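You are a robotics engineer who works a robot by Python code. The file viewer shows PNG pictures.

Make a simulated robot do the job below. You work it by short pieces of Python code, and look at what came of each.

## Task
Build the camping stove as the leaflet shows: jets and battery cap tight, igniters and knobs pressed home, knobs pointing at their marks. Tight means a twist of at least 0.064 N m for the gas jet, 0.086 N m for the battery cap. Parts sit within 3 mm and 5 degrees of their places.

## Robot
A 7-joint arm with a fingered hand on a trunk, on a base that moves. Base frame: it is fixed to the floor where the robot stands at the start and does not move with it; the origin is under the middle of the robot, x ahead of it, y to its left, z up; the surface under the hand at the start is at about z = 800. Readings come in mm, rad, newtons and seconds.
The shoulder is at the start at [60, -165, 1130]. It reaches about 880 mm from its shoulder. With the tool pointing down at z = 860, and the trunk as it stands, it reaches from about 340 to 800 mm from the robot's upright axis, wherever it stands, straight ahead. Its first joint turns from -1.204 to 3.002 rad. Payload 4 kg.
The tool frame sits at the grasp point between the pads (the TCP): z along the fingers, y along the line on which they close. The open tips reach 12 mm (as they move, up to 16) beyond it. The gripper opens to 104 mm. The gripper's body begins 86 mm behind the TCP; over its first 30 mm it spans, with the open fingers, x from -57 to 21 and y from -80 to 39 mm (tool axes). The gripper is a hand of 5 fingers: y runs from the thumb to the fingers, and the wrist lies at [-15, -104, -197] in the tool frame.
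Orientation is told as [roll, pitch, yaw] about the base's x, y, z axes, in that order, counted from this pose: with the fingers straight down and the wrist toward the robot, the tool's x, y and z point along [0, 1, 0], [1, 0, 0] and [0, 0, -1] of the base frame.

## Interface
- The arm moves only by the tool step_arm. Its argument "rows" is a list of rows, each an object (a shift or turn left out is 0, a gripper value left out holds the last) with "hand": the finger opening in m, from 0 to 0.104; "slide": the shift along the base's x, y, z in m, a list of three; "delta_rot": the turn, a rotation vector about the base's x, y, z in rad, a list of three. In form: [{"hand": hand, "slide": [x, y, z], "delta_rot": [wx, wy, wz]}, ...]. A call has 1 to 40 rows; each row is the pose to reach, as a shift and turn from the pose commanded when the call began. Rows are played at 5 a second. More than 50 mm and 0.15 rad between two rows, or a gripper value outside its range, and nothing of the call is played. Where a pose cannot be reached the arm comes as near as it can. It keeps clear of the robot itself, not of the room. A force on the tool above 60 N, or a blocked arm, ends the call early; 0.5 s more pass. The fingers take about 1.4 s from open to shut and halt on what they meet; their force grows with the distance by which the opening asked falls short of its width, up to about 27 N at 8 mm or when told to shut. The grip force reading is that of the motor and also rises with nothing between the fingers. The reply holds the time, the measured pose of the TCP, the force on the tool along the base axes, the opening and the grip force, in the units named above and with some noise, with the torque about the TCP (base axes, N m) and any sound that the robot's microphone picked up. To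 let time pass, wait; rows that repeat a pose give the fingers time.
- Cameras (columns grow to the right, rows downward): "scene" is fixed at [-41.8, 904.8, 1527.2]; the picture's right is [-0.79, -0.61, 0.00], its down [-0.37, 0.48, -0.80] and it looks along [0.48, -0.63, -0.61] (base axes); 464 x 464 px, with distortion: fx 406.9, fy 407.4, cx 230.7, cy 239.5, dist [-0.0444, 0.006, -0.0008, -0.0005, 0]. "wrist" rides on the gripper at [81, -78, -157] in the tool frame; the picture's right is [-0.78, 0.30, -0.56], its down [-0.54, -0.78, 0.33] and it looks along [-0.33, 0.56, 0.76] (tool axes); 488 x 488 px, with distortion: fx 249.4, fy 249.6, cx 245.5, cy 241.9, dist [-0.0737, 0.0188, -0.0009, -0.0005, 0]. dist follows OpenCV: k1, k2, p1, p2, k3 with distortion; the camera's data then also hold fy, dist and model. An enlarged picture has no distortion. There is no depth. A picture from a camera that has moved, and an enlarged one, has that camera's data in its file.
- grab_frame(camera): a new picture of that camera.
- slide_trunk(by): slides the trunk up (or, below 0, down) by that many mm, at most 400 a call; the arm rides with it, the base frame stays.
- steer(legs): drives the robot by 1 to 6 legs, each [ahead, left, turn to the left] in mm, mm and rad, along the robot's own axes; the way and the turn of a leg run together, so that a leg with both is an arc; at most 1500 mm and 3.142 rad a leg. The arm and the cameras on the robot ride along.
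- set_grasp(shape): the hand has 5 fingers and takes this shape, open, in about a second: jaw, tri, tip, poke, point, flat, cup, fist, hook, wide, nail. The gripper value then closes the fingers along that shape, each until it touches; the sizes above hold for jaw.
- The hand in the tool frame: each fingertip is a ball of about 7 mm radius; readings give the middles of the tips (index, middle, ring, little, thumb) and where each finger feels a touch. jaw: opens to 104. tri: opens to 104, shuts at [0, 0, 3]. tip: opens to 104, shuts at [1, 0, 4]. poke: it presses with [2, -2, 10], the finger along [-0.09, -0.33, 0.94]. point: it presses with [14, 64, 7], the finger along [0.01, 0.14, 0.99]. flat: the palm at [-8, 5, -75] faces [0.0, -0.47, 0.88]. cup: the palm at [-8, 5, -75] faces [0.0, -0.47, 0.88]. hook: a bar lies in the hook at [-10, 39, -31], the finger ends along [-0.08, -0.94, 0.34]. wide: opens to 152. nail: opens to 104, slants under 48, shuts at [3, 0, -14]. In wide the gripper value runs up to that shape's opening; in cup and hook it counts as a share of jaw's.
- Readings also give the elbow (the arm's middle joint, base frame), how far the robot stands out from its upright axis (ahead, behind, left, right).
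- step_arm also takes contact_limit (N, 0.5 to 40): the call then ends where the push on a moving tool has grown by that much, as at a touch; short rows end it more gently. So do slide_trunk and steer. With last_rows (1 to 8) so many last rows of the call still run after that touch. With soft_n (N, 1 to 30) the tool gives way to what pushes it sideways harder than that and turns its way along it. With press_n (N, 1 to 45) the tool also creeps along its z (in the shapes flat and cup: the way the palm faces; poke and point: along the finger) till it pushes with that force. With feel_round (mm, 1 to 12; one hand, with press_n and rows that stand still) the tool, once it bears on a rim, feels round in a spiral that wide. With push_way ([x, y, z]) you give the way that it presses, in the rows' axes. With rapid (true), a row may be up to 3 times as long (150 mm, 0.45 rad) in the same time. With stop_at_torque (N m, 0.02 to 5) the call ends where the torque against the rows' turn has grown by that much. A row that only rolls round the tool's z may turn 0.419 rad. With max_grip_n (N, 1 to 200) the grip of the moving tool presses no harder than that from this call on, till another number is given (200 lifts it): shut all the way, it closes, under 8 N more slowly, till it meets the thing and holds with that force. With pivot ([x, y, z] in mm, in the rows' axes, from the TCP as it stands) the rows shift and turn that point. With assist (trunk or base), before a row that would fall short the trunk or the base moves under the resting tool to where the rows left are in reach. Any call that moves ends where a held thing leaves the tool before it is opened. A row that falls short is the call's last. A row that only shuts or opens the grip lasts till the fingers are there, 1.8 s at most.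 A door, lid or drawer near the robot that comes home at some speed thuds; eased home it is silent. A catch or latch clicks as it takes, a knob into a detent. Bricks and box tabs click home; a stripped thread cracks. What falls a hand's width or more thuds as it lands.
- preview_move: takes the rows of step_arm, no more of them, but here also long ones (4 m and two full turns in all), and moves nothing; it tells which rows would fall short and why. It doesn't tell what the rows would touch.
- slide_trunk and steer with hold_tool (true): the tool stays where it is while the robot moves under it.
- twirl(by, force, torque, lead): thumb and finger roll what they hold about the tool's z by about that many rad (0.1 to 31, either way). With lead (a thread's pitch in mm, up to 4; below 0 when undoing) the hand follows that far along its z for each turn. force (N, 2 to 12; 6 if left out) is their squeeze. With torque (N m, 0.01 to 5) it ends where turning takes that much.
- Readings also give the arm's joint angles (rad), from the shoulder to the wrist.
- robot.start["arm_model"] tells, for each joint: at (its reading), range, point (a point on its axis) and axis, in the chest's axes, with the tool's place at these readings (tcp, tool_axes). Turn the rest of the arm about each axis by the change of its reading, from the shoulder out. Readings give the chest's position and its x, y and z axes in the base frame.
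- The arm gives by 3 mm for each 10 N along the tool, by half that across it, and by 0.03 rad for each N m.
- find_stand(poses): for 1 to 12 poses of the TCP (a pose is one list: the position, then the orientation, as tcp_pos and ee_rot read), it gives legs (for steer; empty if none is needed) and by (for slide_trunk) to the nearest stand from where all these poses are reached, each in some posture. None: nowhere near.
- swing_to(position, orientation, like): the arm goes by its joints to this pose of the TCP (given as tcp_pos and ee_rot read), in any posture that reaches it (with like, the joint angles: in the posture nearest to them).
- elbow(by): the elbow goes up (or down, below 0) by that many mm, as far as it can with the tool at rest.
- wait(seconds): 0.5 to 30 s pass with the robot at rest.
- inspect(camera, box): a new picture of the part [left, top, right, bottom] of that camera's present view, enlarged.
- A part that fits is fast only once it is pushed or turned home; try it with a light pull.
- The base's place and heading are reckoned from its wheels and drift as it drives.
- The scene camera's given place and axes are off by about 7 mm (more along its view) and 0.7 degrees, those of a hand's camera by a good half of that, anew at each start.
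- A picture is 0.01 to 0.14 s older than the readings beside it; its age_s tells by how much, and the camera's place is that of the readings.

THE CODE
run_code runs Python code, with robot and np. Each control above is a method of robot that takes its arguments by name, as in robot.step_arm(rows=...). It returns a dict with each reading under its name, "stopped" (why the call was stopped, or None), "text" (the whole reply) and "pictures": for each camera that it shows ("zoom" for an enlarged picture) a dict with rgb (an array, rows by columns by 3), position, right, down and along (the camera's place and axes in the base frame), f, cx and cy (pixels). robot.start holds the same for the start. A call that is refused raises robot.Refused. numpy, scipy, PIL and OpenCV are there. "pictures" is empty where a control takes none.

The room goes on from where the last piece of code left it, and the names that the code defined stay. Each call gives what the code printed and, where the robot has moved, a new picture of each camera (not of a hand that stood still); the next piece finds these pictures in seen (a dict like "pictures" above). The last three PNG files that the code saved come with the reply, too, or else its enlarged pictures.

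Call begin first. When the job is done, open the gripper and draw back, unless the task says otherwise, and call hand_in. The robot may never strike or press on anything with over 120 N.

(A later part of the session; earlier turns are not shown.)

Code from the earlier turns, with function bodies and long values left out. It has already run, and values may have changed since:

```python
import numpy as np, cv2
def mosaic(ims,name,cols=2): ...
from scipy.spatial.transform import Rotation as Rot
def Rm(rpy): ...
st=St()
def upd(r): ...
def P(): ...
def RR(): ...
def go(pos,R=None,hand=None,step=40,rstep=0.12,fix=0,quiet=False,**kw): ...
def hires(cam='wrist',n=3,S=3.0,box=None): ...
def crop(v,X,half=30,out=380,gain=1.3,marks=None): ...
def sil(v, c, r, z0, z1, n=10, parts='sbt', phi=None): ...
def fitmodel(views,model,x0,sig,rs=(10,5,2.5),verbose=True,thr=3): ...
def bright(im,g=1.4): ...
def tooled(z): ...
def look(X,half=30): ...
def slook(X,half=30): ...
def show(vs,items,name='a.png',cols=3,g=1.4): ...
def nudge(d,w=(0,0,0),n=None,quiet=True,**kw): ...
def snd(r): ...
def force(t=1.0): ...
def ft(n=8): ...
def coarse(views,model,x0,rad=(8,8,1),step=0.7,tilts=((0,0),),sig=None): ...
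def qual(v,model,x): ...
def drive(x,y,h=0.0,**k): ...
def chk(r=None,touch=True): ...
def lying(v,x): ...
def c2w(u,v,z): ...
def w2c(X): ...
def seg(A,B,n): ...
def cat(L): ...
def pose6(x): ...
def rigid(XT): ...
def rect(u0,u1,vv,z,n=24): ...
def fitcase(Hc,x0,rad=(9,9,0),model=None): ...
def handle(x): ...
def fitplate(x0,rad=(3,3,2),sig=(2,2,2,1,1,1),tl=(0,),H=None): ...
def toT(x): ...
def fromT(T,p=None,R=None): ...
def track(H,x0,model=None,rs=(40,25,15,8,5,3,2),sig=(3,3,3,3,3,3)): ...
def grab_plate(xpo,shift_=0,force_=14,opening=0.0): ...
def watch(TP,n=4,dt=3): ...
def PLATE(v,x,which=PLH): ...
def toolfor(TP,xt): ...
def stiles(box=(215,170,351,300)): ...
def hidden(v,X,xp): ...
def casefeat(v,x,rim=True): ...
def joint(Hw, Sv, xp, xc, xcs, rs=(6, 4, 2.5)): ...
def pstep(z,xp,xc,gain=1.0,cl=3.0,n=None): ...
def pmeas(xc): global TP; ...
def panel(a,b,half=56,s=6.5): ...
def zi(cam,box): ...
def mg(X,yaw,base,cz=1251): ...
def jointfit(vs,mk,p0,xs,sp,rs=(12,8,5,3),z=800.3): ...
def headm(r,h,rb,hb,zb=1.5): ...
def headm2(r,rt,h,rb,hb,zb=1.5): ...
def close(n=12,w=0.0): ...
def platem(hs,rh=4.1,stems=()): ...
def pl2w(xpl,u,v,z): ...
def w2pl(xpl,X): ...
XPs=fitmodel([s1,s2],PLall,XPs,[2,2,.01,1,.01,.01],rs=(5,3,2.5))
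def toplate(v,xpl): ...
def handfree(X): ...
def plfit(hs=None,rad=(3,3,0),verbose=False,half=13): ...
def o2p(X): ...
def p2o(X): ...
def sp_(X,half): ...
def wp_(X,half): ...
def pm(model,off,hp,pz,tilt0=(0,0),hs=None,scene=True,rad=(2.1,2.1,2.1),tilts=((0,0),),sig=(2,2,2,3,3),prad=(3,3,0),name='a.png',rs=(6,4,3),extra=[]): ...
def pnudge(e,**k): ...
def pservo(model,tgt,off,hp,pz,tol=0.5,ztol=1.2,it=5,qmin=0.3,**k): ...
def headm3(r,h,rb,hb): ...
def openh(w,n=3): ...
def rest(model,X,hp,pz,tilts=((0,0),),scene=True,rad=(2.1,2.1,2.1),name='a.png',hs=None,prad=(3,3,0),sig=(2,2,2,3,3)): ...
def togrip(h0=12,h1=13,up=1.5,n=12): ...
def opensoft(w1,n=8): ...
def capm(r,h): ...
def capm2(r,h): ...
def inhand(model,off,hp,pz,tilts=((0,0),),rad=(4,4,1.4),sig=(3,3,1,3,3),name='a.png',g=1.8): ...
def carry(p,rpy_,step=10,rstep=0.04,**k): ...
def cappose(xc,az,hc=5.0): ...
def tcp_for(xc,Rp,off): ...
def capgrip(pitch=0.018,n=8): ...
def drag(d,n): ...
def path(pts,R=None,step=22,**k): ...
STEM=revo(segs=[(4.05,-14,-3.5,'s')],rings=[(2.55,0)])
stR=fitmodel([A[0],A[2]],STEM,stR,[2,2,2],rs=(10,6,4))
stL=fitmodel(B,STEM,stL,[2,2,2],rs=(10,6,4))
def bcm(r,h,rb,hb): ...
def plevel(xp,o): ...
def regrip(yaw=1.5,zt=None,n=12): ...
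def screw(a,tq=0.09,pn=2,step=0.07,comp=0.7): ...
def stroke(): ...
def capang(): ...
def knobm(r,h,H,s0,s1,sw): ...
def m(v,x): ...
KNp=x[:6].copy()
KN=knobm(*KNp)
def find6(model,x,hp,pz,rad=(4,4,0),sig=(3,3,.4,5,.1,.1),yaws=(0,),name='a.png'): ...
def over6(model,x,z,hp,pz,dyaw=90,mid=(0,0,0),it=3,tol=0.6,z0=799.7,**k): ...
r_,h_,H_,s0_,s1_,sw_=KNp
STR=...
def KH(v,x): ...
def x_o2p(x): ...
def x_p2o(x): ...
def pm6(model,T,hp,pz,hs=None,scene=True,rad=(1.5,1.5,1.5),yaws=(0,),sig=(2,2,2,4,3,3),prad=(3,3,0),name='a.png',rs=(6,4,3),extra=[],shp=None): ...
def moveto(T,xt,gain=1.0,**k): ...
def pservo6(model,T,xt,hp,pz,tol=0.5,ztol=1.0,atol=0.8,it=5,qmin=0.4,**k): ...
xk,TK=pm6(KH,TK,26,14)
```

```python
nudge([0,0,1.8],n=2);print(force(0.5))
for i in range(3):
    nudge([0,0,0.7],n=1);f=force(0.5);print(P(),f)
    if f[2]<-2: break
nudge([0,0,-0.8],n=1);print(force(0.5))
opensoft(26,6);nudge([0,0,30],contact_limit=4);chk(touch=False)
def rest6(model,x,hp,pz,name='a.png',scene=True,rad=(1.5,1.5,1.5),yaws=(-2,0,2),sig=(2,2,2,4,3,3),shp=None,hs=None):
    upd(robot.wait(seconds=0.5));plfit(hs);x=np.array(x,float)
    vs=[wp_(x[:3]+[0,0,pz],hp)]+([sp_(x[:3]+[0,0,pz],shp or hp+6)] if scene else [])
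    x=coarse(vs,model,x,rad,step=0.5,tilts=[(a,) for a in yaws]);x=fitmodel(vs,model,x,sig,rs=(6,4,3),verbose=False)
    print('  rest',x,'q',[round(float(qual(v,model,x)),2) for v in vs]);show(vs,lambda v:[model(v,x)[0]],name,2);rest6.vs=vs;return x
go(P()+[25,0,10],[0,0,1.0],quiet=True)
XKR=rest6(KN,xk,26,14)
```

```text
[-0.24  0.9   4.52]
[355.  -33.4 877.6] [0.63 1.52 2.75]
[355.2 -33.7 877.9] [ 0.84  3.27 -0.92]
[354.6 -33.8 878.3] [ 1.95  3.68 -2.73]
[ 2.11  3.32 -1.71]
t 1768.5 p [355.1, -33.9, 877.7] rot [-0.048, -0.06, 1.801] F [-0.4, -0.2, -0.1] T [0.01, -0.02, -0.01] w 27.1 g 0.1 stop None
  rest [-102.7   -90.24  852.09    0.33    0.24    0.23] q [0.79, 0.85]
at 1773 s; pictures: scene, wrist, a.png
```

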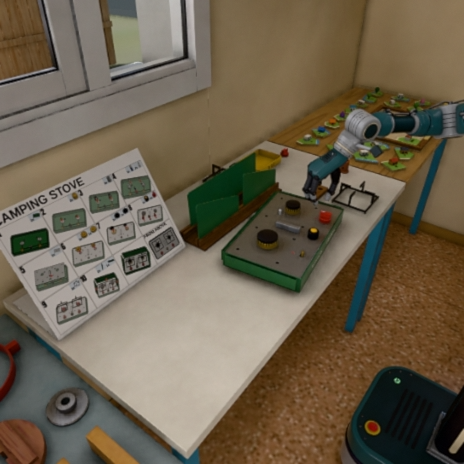

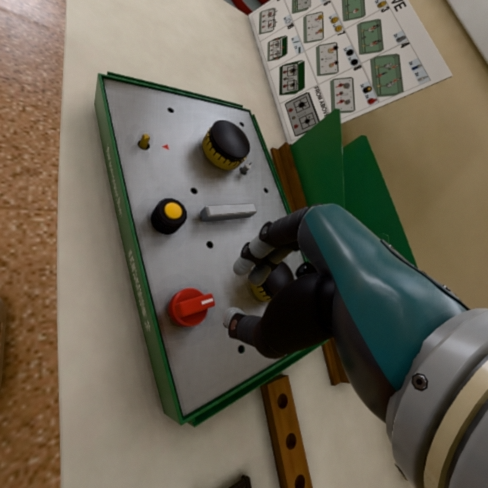

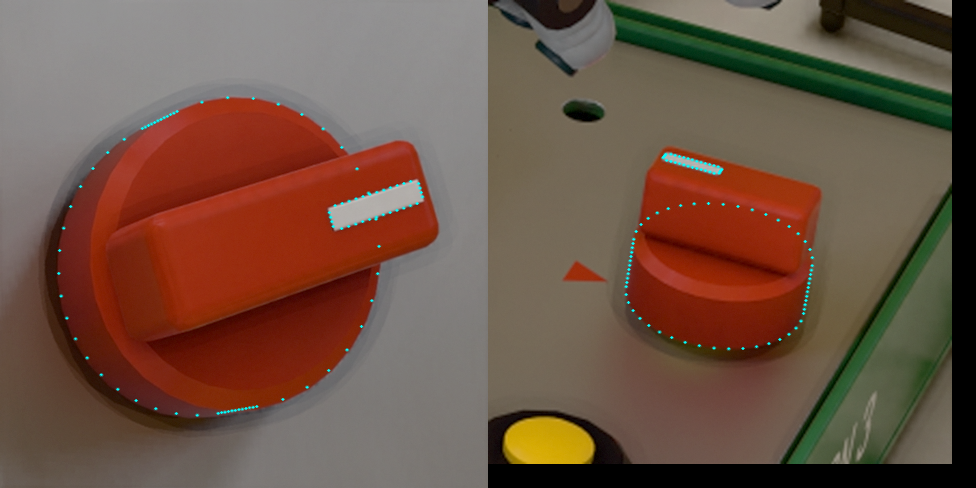

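```python
go([420,-200,980],[0,0,0.4],quiet=True)
drive(60,-100)
go([700,-440,900],[0,0,0.3],hand=26);upd(robot.wait(seconds=0.5));print(st.r['elbow'],st.r['joint angles'])
v=look([728,-420,812],45)
x=coarse([v],KN,[728,-420,799.7,-75,0,0],(14,14,0),step=0.8,tilts=[(a,) for a in range(-30,31,5)]);print(x)
XK=find6(KN,x,26,14,yaws=(-3,0,3));print(XK,find6.q)
```

```text
base [58.5, -98.6, -0.006] None [587.1, -279.2, 982.3]
t 1777.7 p [700.3, -439.1, 900.3] rot [-0.001, 0.001, 0.304] F [0.1, 0.1, -0.4] T [-0.02, 0.01, 0.0] w 27.0 g 0.1 stop None
[283.9, -535.0, 1126.1] [0.86, 0.953, -0.906, 1.307, 1.232, -0.874, -0.098]
[ 735.6 -416.4  799.7  -85.     0.     0. ]
[ 736.21 -416.4   800.16  -90.55   -0.13   -0.01] 0.8913043478260869
at 1779 s; pictures: scene, wrist, a.png
```

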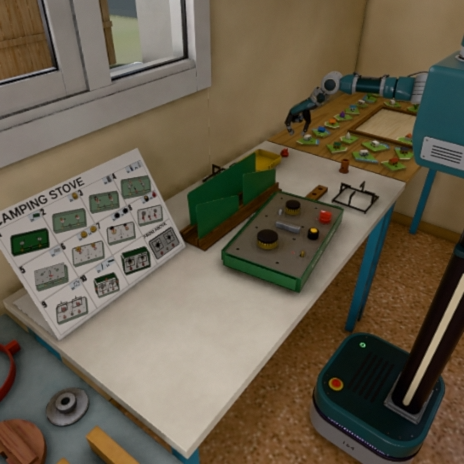

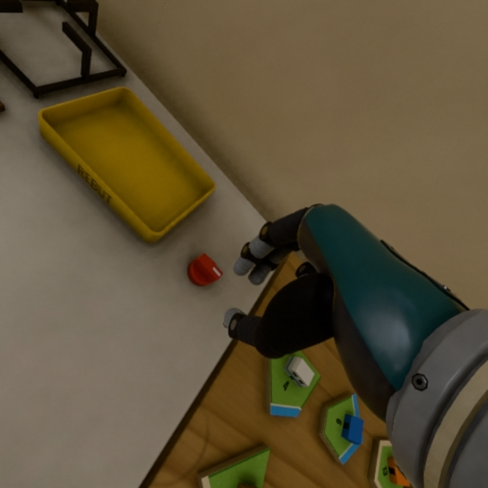

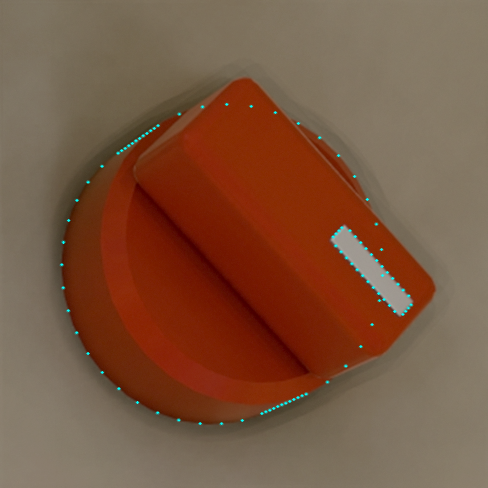

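```python
go([736.2,-416.4,858],[0,0,-0.01],hand=26,contact_limit=5);chk(touch=False)
XK=over6(KN,XK,44,26,14)
nudge([0,0,-18],contact_limit=3);chk(touch=False)
XK=over6(KN,XK,25.6,26,14,it=2,tol=0.9)
close(15);upd(robot.step_arm(rows=[{'hand':0.0}]*3));chk()
nudge([0,0,10],quiet=False);chk()
xk=find6(KH,XK+[0,0,10,0,0,0],26,14,rad=(2,2,1.3),sig=(3,3,1,5,3,3),yaws=(-6,-3,0,3));print(xk,find6.q,RR().T@(xk[:3]-P()),st.r['touch'],st.r['joint angles'])
TK=toT(xk)
```

```text
t 1781.6 p [737.5, -416.9, 858.2] rot [0.005, 0.0, -0.011] F [0.1, 0.5, 0.4] T [0.03, 0.03, -0.01] w 27.0 g 0.0 stop None
  part [ 736.75 -416.64  800.66  -90.82   -0.02   -0.05] q 0.88 e [ -0.65   0.06 -13.34] w [-0.    0.   -0.01]
  part [ 736.43 -416.22  800.49  -90.81   -0.02   -0.03] q 0.87 e [ 0.93  0.48 -0.11] w [-0.    0.01  0.  ]
  part [ 738.52 -416.97  800.77  -90.59   -0.02    0.  ] q 0.85 e [ 0.82  0.03 -1.53] w [ 0.01 -0.   -0.  ]
  part [ 736.45 -417.09  800.55  -90.64   -0.07   -0.01] q 0.78 e [ 0.05  0.51 -0.95] w [ 0.01 -0.   -0.  ]
t 1789.1 p [736.3, -417.7, 827.3] rot [-0.007, 0.002, -0.01] F [0.8, -0.2, 0.4] T [0.02, 0.01, 0.01] w 7.6 g 15.0 stop None
   [[8.3, 3.6, 4.1], [-8.2, 3.9, 3.9], None, None, [0.7, -7.7, 2.4]] [[7.9, 8.9, 4.2], [-7.9, 9.1, 3.7], [-24.4, -7.4, -61.2], [-35.9, -8.2, -66.4], [0.7, -13.1, 2.4]]
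t 1790.7 p [735.1, -417.2, 835.3] rot [-0.007, 0.002, -0.01] F [0.7, -0.3, -0.6] T [-0.03, -0.01, 0.0] w 7.4 g 14.2 stop None
[ 733.93 -415.65  809.61  -90.58    1.81    0.06] 0.7127659574468085 [ 2.02 -1.13 25.58] [[7.8, 4.2, 3.8], [-7.6, 4.4, 3.9], None, None, [1.4, -7.8, 3.3]] [0.85, 0.766, -0.963, 1.148, 0.862, -0.81, 0.372]
at 1791 s; pictures: scene, wrist, a.png
```

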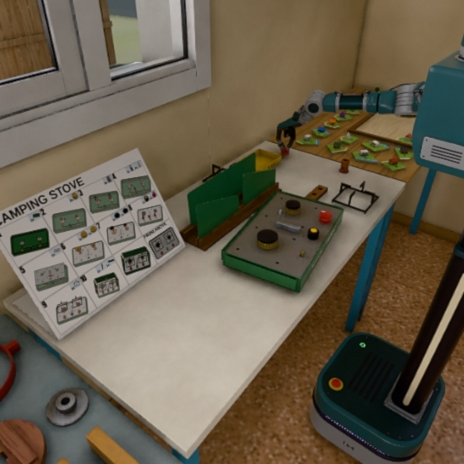

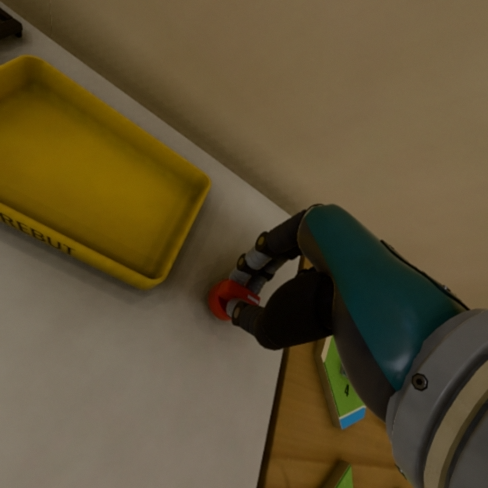

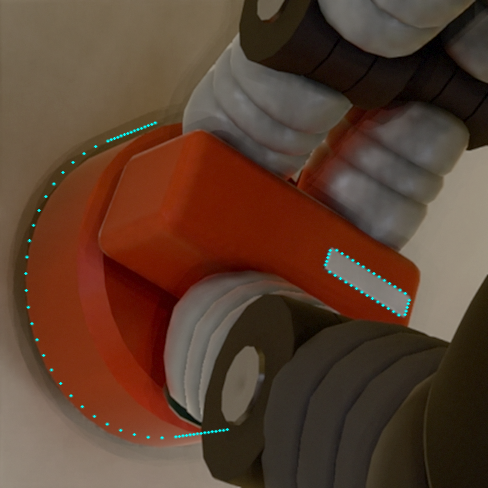

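```python
path([[735,-417,880],[680,-390,950],[600,-300,960]],Rm([0,0,0.9]),step=28);chk()
drive(-130,110);chk()
path([[380,0,955],[328,140,925]],Rm([0,0,1.73]),step=22);chk();print(st.r['elbow'],st.r['joint angles'])
if st.r['elbow'][2]<1080: upd(robot.elbow(by=70));print(st.r['elbow'])
st.xpl=np.r_[XPs[:3]+[8,4,-1.5],9.9,0,0]
upd(robot.wait(seconds=0.5));plfit(rad=(10,10,0),verbose=True);print(plfit.info)
xk,TK=pm6(KH,TK,26,14,rad=(2.5,2.5,2.5),yaws=(-3,0,3))
moveto(TK,np.r_[stL[:2],876,0,0,0],contact_limit=4);chk()
xk,TK=pservo6(KH,TK,np.r_[stL[:2],866.8,0,0,0],26,14,extra=[STEM({'position':[-300,900,1500]},stL)[0][-48:]])
```

```text
t 1792.5 p [736.0, -415.4, 871.8] rot [-0.004, 0.005, 0.117] F [0.1, -0.4, -0.9] T [-0.02, -0.05, 0.0] w 0.1 g 5.1 stop stopped in row 5: the held thing left the tool; the commanded pose is now the measured one
   None
Traceback (most recent call last):
  File "code192", line 2, in <module>
    path([[735,-417,880],[680,-390,950],[600,-300,960]],Rm([0,0,0.9]),step=28);chk()
                                                                               ~~~^^
  File "code70", line 4, in chk
    if r['stopped']: raise Halt(r['stopped'])
                     ^^^^^^^^^^^^^^^^^^^^^^^^
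Halt: stopped in row 5: the held thing left the tool; the commanded pose is now the measured one
at 1792 s; pictures: scene, wrist
```

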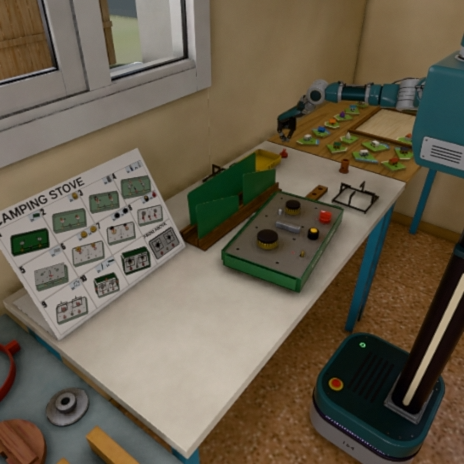

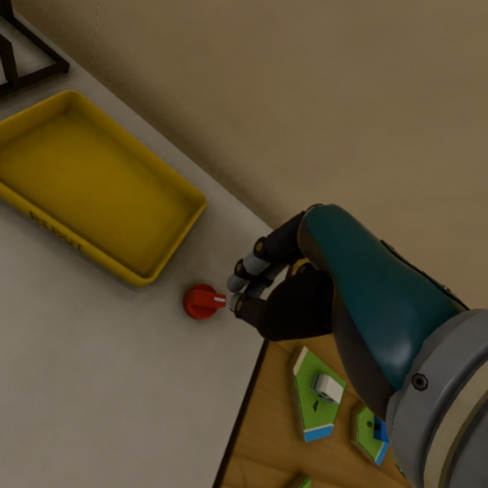

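```python
print(st.r.get('heard'))
openh(26)
go([730,-425,880],[0,0,0.25],quiet=True);upd(robot.wait(seconds=0.5))
v=look([733,-412,812],45)
x=coarse([v],KN,[733,-412,799.7,-60,0,0],(14,14,0),step=0.8,tilts=[(a,) for a in range(-40,41,5)]);print(x)
XK=find6(KN,x,26,14,yaws=(-3,0,3));print(XK,find6.q)
```

```text
None
t 1794.0 p [735.5, -416.1, 871.4] rot [-0.004, 0.005, 0.117] F [-0.3, -0.3, 0.1] T [-0.02, 0.01, -0.02] w 24.7 g 0.1 stop None
[ 735.  -409.2  799.7  -65.     0.     0. ]
[ 733.98 -409.1   801.57  -65.43   -0.05    0.01] 0.9565217391304348
at 1796 s; pictures: scene, wrist, a.png
```

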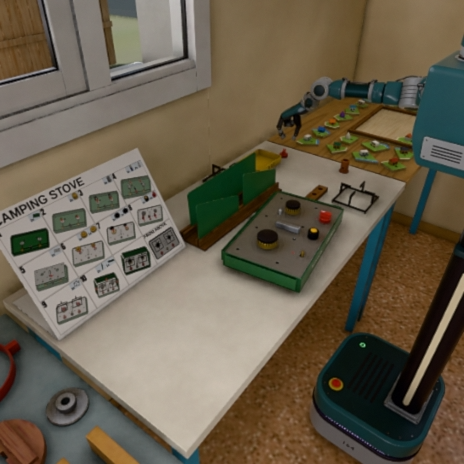

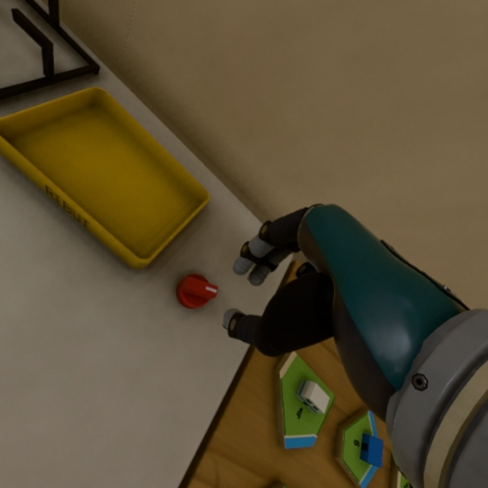

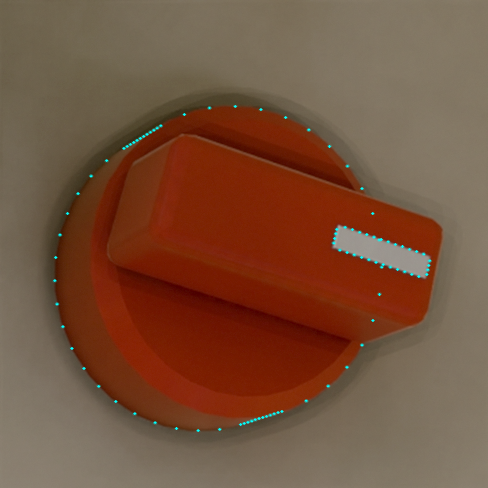

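```python
go([734,-409,858],[0,0,np.radians(90-65.4)],hand=26,contact_limit=5);chk(touch=False)
XK=over6(KN,XK,44,26,14,mid=(-1,-0.7,0))
nudge([0,0,-19],contact_limit=3);chk(touch=False)
XK=over6(KN,XK,24.4,26,14,it=3,tol=0.7,mid=(-1,-0.7,0))
close(10);upd(robot.step_arm(rows=[{'hand':0.0}]*4));chk()
nudge([0,0,5],quiet=False);chk()
xk=find6(KH,XK+[0,0,5,0,0,0],26,14,rad=(2,2,1.3),sig=(3,3,1,5,3,3),yaws=(-6,-3,0,3),name='b.png');print(xk,find6.q,RR().T@(xk[:3]-P()),st.r['touch'],st.r['fingertips'])
TK=toT(xk)
path([P()+[-40,-10,0],P()+[-100,0,0]],step=20);chk()
xk=find6(KH,fromT(TK),26,14,rad=(2,2,1.3),sig=(3,3,1,5,3,3),yaws=(-3,0,3));print(xk,find6.q,RR().T@(xk[:3]-P()),st.r['touch'],st.r['fingertips'])
TK=toT(xk)
```

```text
t 1797.5 p [733.7, -407.7, 857.3] rot [-0.003, 0.001, 0.439] F [1.1, -0.4, -0.1] T [0.0, -0.02, 0.0] w 24.7 g 0.0 stop None
  part [ 734.28 -408.41  800.71  -65.56   -0.06   -0.06] q 0.95 e [  0.6    0.19 -13.09] w [ 0.    0.   -0.01]
  part [ 733.87 -409.46  799.78  -65.49   -0.09   -0.01] q 0.84 e [-1.31  0.74  0.18] w [ 0. -0.  0.]
  part [ 734.61 -408.24  800.17  -65.53   -0.09   -0.  ] q 0.83 e [0.23 0.26 0.17] w [ 0. -0.  0.]
  part [ 734.91 -407.2   800.51  -65.51   -0.05    0.01] q 0.76 e [ 0.53 -0.2  -1.49] w [ 0. -0.  0.]
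  part [ 734.83 -408.04  799.57  -65.53   -0.05    0.  ] q 0.74 e [ 0.46 -0.64 -0.23] w [ 0. -0.  0.]
  part [ 734.78 -408.12  799.84  -65.47   -0.02    0.03] q 0.75 e [ 0.31 -0.62 -0.06] w [ 0. -0.  0.]
t 1805.6 p [734.6, -406.2, 824.7] rot [-0.001, -0.001, 0.427] F [0.1, 0.0, 0.8] T [-0.05, -0.03, 0.01] w 7.3 g 10.3 stop None
   [[9.4, 5.9, 4.3], [-8.8, 5.5, 5.5], None, None, [0.4, -6.9, 2.6]] [[8.8, 10.9, 2.9], [-8.6, 9.3, 3.6], [-24.7, -6.4, -58.9], [-36.1, -8.0, -64.6], [1.7, -12.0, 3.2]]
t 1807.3 p [733.9, -408.5, 828.5] rot [-0.001, 0.001, 0.427] F [0.3, -0.3, 0.0] T [0.01, -0.02, 0.0] w 7.3 g 9.6 stop None
[ 733.67 -409.89  803.92  -69.52    0.19    1.04] 0.8297872340425532 [-1.19 -0.89 24.68] [[9.3, 5.9, 4.4], [-8.7, 4.8, 3.8], None, None, [-0.2, -6.9, 2.7]] [[8.8, 10.9, 2.9], [-8.6, 9.3, 3.6], [-25.1, -4.8, -65.0], [-37.1, -5.6, -70.3], [1.7, -12.0, 3.2]]
t 1809.8 p [634.8, -407.3, 827.7] rot [-0.003, -0.001, 0.427] F [0.3, 0.2, 0.6] T [-0.01, 0.02, -0.01] w 7.9 g 9.6 stop None
   [[8.3, 5.1, 2.6], [-8.0, 3.8, 3.9], None, None, [0.0, -6.9, 2.8]]
[ 633.78 -409.68  800.02  -68.47   -0.52    0.84] 0.851063829787234 [-1.48 -1.72 27.58] [[8.4, 4.4, 3.6], [-8.1, 4.7, 4.5], None, None, [0.0, -6.9, 2.8]] [[7.2, 9.5, 3.9], [-8.1, 9.1, 3.9], [-25.1, -4.0, -64.2], [-37.1, -5.6, -70.3], [0.3, -13.0, 2.9]]
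at 1810 s; pictures: scene, wrist, b.png, a.png
```

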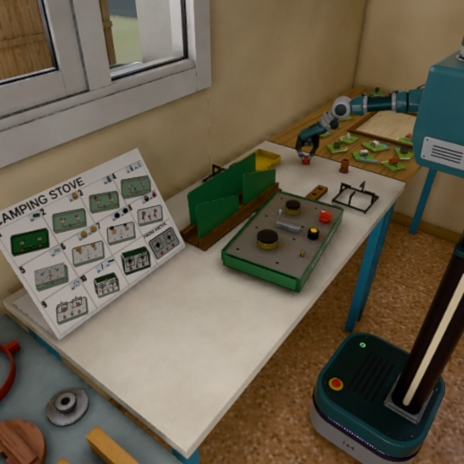

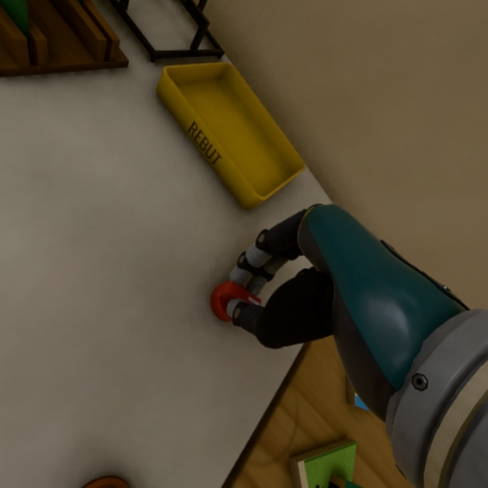

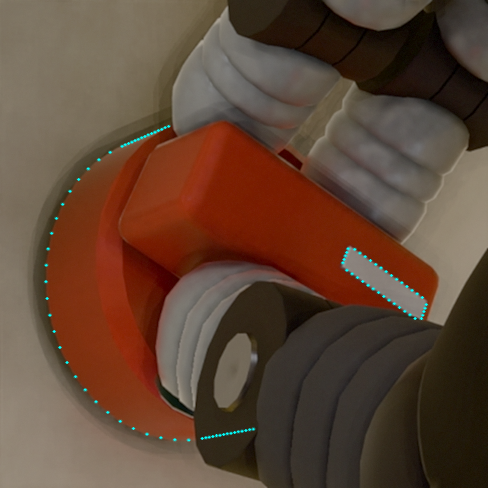

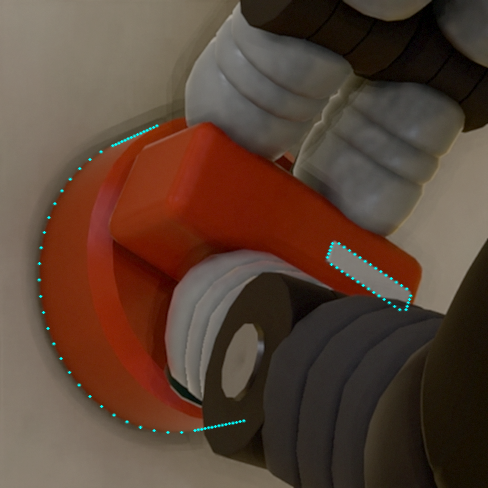

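```python
def kchk(tag='',name='a.png'):
    global TK
    xk=find6(KH,fromT(TK),26,14,rad=(2,2,2.5),sig=(3,3,2,5,3,3),yaws=(-3,0,3),name=name);TK=toT(xk)
    print(tag,'in tool',TK[0],'ang',xk[3:],'z',round(xk[2],1),'q %.2f'%find6.q,'w',st.r['width'],st.r['gripper_force'],[st.r['fingertips'][i] for i in (0,1,4)],st.r['mean force']);return xk
kchk('now')
for i in range(4):
    nudge([0,0,-1.8],n=2);f=force(0.5);xk=kchk('push')
    if TK[0][2]<25 or f[2]>13: break
nudge([0,0,8+f[2]*0.3],n=3);chk();kchk('lift')
path([P()+[-30,40,0],P()+[-50,70,0]],step=20);chk();kchk('jog1')
path([P()+[0,-30,0],P()+[30,-50,0]],Rm([0,0,0.8]),step=20);chk();kchk('jog2')
```

```text
now in tool [-1.15 -1.62 27.75] ang [-67.83   0.12   1.23] z 799.8 q 0.85 w 8.0 10.1 [[9.5, 9.3, 3.0], [-8.1, 9.1, 3.9], [0.3, -13.0, 2.9]] [0.01, 0.38, -0.28]
push in tool [-1.39 -1.19 27.73] ang [-68.32  -0.37  -0.43] z 800.2 q 0.80 w 5.9 9.3 [[8.8, 9.6, 4.0], [-8.1, 9.1, 3.9], [0.3, -13.0, 2.9]] [-0.35, 0.03, 2.41]
push in tool [-1.29 -1.44 27.01] ang [-68.92  -0.53  -0.73] z 800.6 q 0.78 w 5.9 10.1 [[8.8, 9.6, 4.0], [-8.1, 9.1, 3.9], [0.3, -13.0, 2.9]] [-0.7, 0.18, 5.47]
push in tool [-1.3  -1.59 26.82] ang [-68.92  -0.43  -0.69] z 800.5 q 0.74 w 5.7 10.0 [[8.8, 9.6, 4.0], [-8.1, 9.1, 3.9], [0.3, -13.0, 2.9]] [-2.25, -0.4, 7.35]
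push in tool [-1.4  -1.5  26.41] ang [-69.4   -0.38  -0.42] z 800.7 q 0.81 w 7.7 10.5 [[8.8, 9.6, 4.0], [-8.8, 9.9, 4.2], [1.6, -12.9, 3.2]] [-2.01, 0.56, 9.83]
lift in tool [-0.98 -1.9  27.36] ang [-69.53  -0.66   1.41] z 805.5 q 0.84 w 6.9 10.1 [[8.8, 9.6, 4.0], [-8.3, 9.4, 4.0], [1.6, -12.9, 3.2]] [0.16, -0.07, 0.09]
t 1820.9 p [584.2, -337.3, 832.8] rot [-0.001, -0.004, 0.426] F [0.0, 0.5, 0.3] T [-0.01, 0.01, 0.0] w 6.9 g 10.3 stop None
   [[8.4, 5.1, 3.5], [-8.1, 4.5, 4.0], None, None, [0.4, -6.2, 2.9]]
jog1 in tool [-0.99 -1.9  27.42] ang [-69.38  -0.56   1.51] z 805.7 q 0.82 w 6.9 10.6 [[8.8, 9.6, 4.0], [-8.3, 9.4, 4.0], [1.6, -12.9, 3.2]] [-0.18, -0.48, -0.14]
t 1823.6 p [615.6, -388.1, 833.2] rot [0.004, -0.004, 0.795] F [-0.1, 0.2, -0.4] T [0.0, 0.04, 0.03] w 6.9 g 10.0 stop None
   [[8.8, 5.4, 3.7], [-7.7, 4.5, 4.0], None, None, [0.5, -7.2, 3.6]]
jog2 in tool [-1.   -1.97 27.51] ang [-48.28  -0.86   1.61] z 805.7 q 0.80 w 6.9 9.9 [[8.8, 9.6, 4.0], [-8.3, 9.4, 4.0], [1.6, -12.9, 3.2]] [-0.09, 0.26, -0.27]
at 1824 s; pictures: scene, wrist, a.png
```

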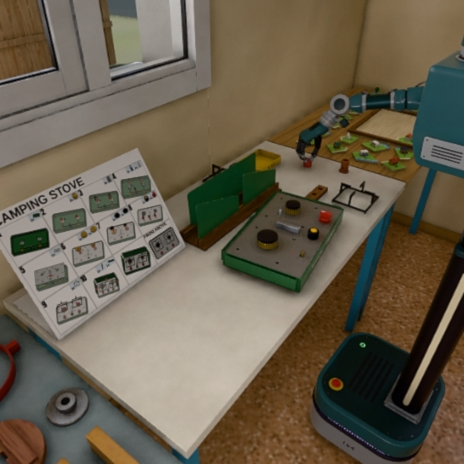

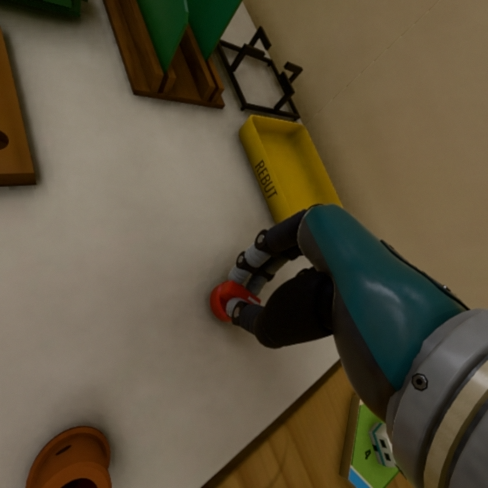

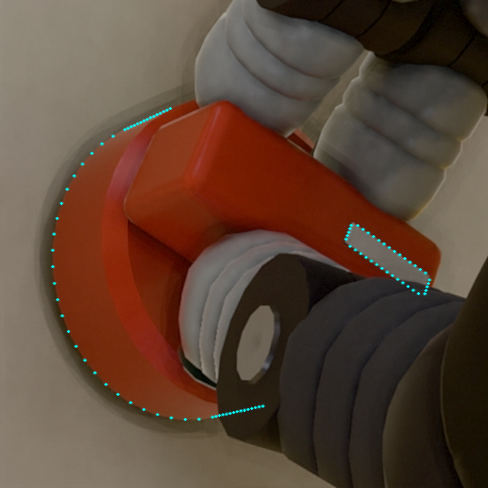

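```python
path([[600,-340,840],[560,-270,915]],Rm([0,0,1.0]),step=20);chk();kchk('up')
drive(-130,110);chk();kchk('driven')
path([[345,60,920],[328,140,920]],Rm([0,0,1.80]),step=20);chk();print(st.r['elbow'],st.r['joint angles']);kchk('there')
st.xpl=np.r_[XPs[:3]+[8,4,-1.5],9.9,0,0]
upd(robot.wait(seconds=0.5));plfit(rad=(10,10,0),verbose=True);print(plfit.info)
xk,TK=pm6(KH,TK,26,14,rad=(2.5,2.5,2.5),yaws=(-3,0,3))
moveto(TK,np.r_[stL[:2],876,0,0,0],contact_limit=4);chk()
xk,TK=pservo6(KH,TK,np.r_[stL[:2],866.8,0,0,0],26,14,extra=[STEM({'position':[-300,900,1500]},stL)[0][-48:]])
```

```text
t 1827.2 p [559.8, -270.0, 915.6] rot [0.002, -0.002, 1.004] F [0.0, 0.1, 0.1] T [-0.01, -0.02, 0.02] w 6.0 g 9.9 stop None
   [[9.5, 4.8, 3.6], [-8.0, 4.0, 4.3], None, None, [0.5, -6.9, 3.0]]
up in tool [-1.43 -1.17 29.1 ] ang [-35.67  -0.74   1.72] z 886.8 q 0.80 w 6.0 10.0 [[8.8, 9.6, 4.0], [-8.3, 9.4, 4.0], [1.6, -12.9, 3.2]] [-0.07, -0.44, -0.03]
base [-121.9, 96.5, -0.004] None [375.6, -74.5, 915.8]
driven in tool [-1.23 -1.35 28.45] ang [-36.39  -0.84   1.16] z 887.1 q 0.80 w 6.0 10.3 [[8.8, 9.6, 4.0], [-8.3, 9.4, 4.0], [1.6, -12.9, 3.2]] [0.08, -0.16, 0.03]
t 1834.9 p [329.5, 139.9, 919.6] rot [0.001, -0.005, 1.805] F [-0.4, -0.7, 0.5] T [0.03, 0.02, -0.03] w 7.3 g 9.5 stop None
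   [[8.9, 5.1, 2.5], [-7.6, 4.6, 3.4], None, None, [-0.5, -7.0, 3.4]]
[187.1, -219.6, 1080.9] [0.951, 0.515, -1.148, 1.709, 1.511, -1.25, -0.815]
there in tool [-0.96 -1.55 27.98] ang [ 8.64 -1.56  1.21] z 891.5 q 0.81 w 7.3 10.2 [[7.9, 10.5, 4.5], [-9.6, 9.2, 4.5], [1.6, -12.9, 3.2]] [0.26, -0.2, -0.14]
[443.22  71.97 849.12   9.95  -0.08  -0.05] n 128 med 0.8
{(-57, 33): np.float64(0.12), (-57, -33): np.float64(0.16), (57, 33): np.float64(0.07)}
  part [-99.11  85.51 890.6   -1.13  -1.8    2.2 ] in tool [-1.13 -1.26 29.08] F [-0.19, -0.08, -0.08] q [0.82 0.98] holes [0.2  0.17 0.07]
  part [-104.45   88.64  875.59   -0.75    0.24   -1.27] in tool [-0.93 -1.38 28.07] F [0.32, 0.07, 0.0] q [0.8  0.96] holes [0.16 0.06]
  part [-102.23   89.77  867.21    0.46    0.65    0.29] in tool [-0.98 -1.2  27.95] F [0.09, -0.08, -0.26] q [0.79 0.96] holes [0.13 0.06]
  part [-103.11   89.64  867.3    -0.08    0.06   -0.11] in tool [-1.02 -1.15 27.97] F [-0.03, -0.07, -0.32] q [0.79 0.95] holes [0.12 0.06]
  part [-102.77   89.4   866.87   -0.01   -0.05   -0.01] in tool [-1.   -1.18 27.97] F [0.01, -0.21, -0.34] q [0.8  0.95] holes [0.13 0.06]
at 1842 s; pictures: scene, wrist, a.png
```

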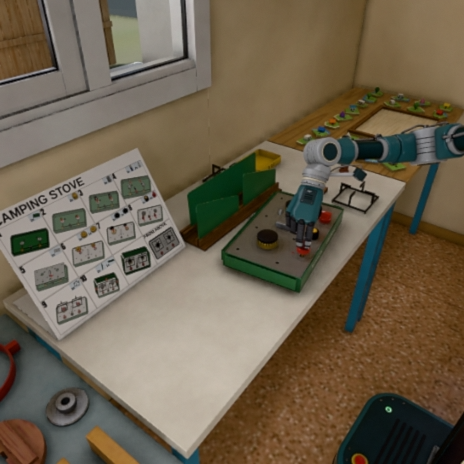

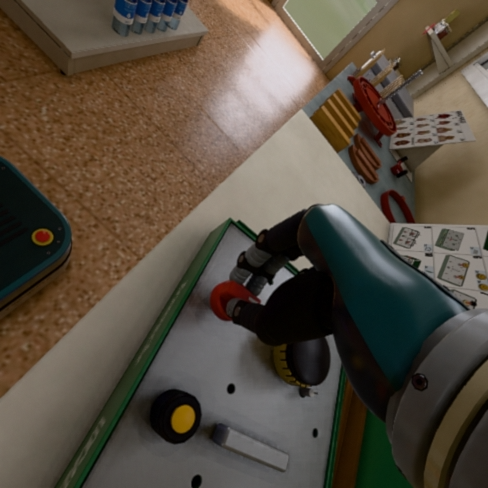

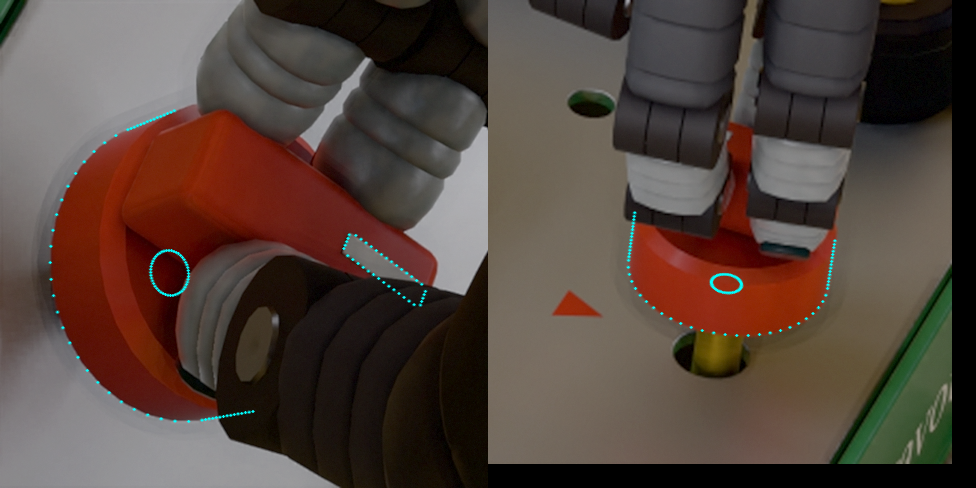

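```python
r=nudge([0,0,-12],n=10,contact_limit=3,quiet=False);chk()
xk,TK=pm6(KH,TK,26,14);print(st.r['touch'],st.xpl)
assert abs(xk[3])<2.2 and xk[2]<857
for i in range(10):
    r=nudge([0,0,-1.0],n=2);f=force(0.5);snd(st.r);print(i,P(),f)
    if 'heard' in r or 'heard' in st.r or f[2]>10: break
xk,TK=pm6(KH,TK,26,14);print(st.r['touch'])
```

```text
t 1844.0 p [324.8, 142.9, 882.4] rot [-0.02, -0.016, 1.828] F [0.6, -1.2, -0.4] T [0.0, -0.02, -0.03] w 5.8 g 10.1 stop None
  part [-102.31   89.6   854.03    0.78   -0.52    0.23] in tool [-0.73 -1.54 27.57] F [0.06, -0.5, -0.36] q [0.82 0.59] holes [0.1  0.05]
[[9.9, 5.2, 3.0], [-8.7, 4.1, 3.8], None, None, [1.0, -7.3, 3.1]] [442.59  71.95 848.93  10.08  -0.04   0.41]
0 [323.8 142.7 882.2] [0.1  0.15 0.04]
1 [323.2 143.9 880.7] [ 0.07 -0.04  0.08]
2 [324.4 143.5 880.2] [-1.19 -0.35 -0.51]
3 [324.1 143.9 879.7] [-1.12 -1.76  2.41]
4 [324.3 143.7 879.7] [-0.75 -0.67  3.04]
   SOUND heard snap
5 [325.6 141.9 878.5] [-2.47 -2.23  5.37]
  part [-102.32   89.08  851.87   -0.98   -0.06   -0.54] in tool [-0.92 -1.6  26.69] F [-2.26, -2.3, 5.46] q [0.8  0.48] holes [0.1  0.04]
[[8.8, 5.7, 3.5], [-9.4, 4.1, 4.3], None, None, [-0.1, -6.9, 3.0]]
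at 1852 s; pictures: scene, wrist, a.png
```

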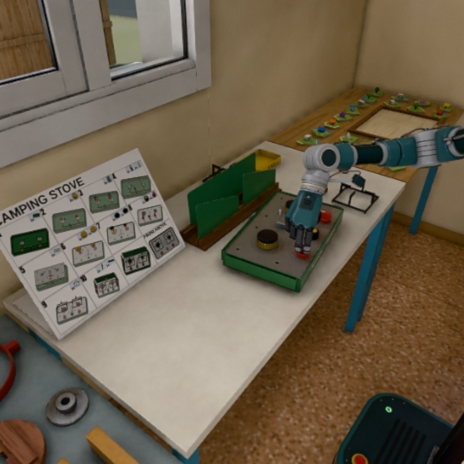

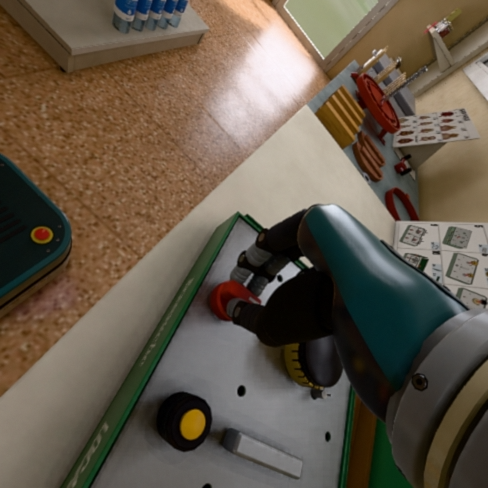

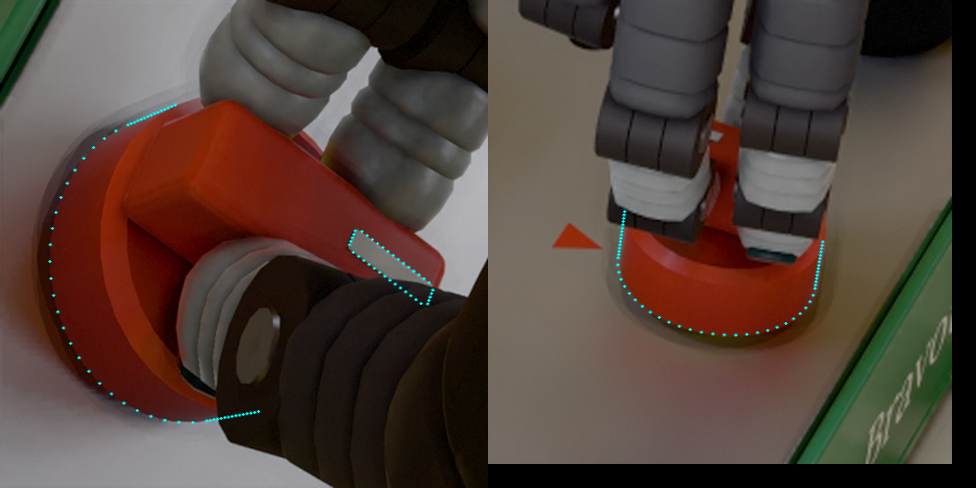

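```python
nudge([-0.6,-0.6,2.0],n=2);print(force(0.5))
for i in range(4):
    nudge([0,0,0.7],n=1);f=force(0.5);print(P(),f)
    if f[2]<-1.8: break
nudge([0,0,-0.8],n=1);print(force(0.5))
opensoft(26,6);nudge([0,0,32],contact_limit=4);chk(touch=False)
go([385,120,925],[0,0,0.6],quiet=True)
XKL=rest6(KN,xk,26,14)
go([400,-20,925],[0,0,0.5],quiet=True)
XKR=rest6(KN,XKR,26,14,name='b.png')
```

```text
[-1.63 -1.49  3.74]
[325.5 141.8 878.9] [-1.91 -0.34  1.75]
[324.4 143.1 880.7] [-1.44 -0.15 -1.47]
[324.6 142.9 880.9] [-1.87  0.01 -1.88]
[-1.82  1.06 -0.28]
t 1859.2 p [324.9, 142.7, 880.6] rot [-0.02, -0.016, 1.83] F [0.3, -0.1, 0.0] T [0.0, 0.02, 0.0] w 23.4 g 0.0 stop None
  rest [-103.04   89.68  852.39   -0.27   -0.11    0.41] q [0.97, 0.9]
  rest [-102.68  -90.46  851.94    0.09    0.3     0.42] q [0.85, 0.85]
at 1866 s; pictures: scene, wrist, a.png, b.png
```

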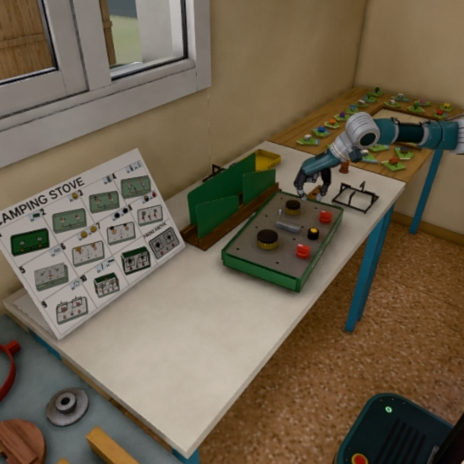

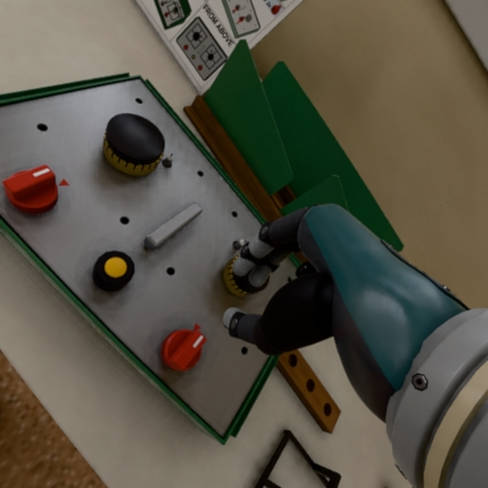

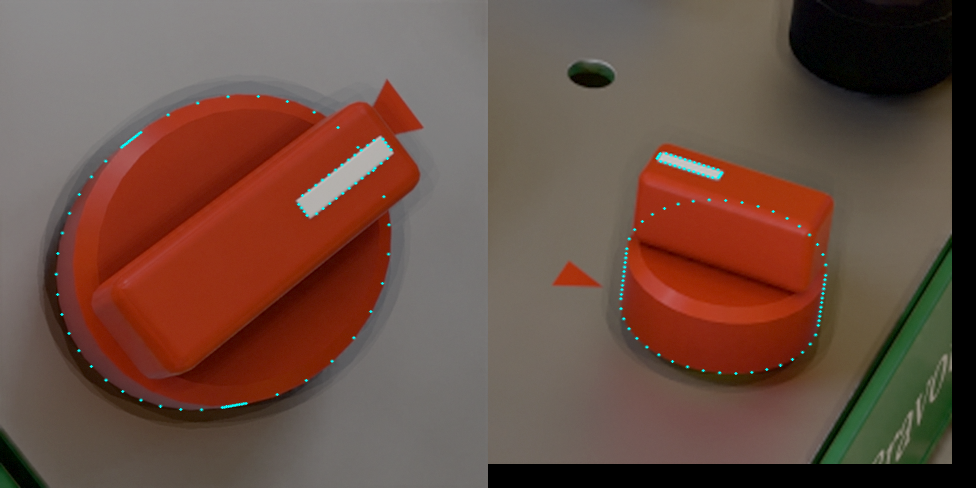

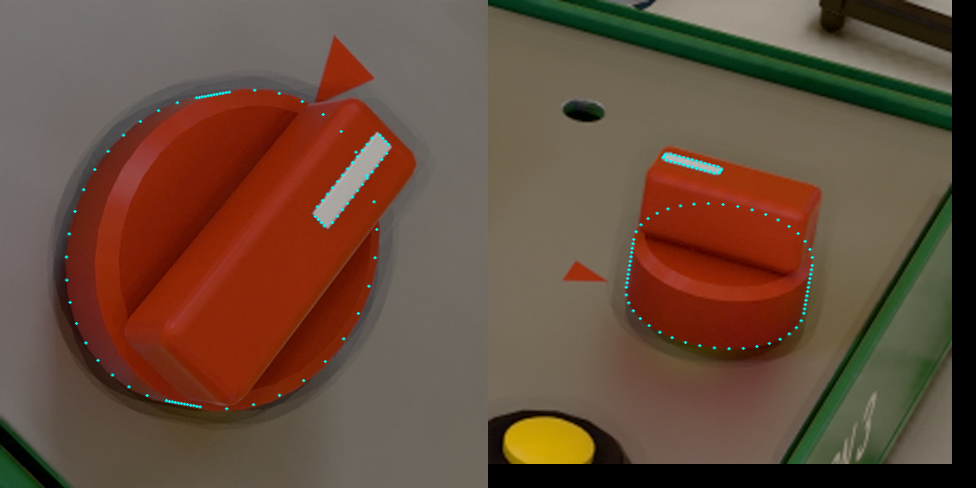

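```python
G1=np.array([365,-278,820.])
go([430,-250,950],[0,0,0.3],hand=60,quiet=True);upd(robot.wait(seconds=0.5));g1=tooled(hires())
go([440,-330,900],[0,0,0.0],quiet=True);upd(robot.wait(seconds=0.5));g2=tooled(hires())
go([330,-380,900],[0,0,0.0],quiet=True);upd(robot.wait(seconds=0.5));g3=tooled(hires())
g4=slook([350,-278,820],95)
mosaic([crop(g,G1,110,out=700,gain=1.8)['rgb'] for g in (g1,g2,g3)]+[cv2.resize(bright(g4['rgb'],1.8),(700,700))],'a.png',2)
```

```text
at 1873 s; pictures: scene, wrist, a.png
```

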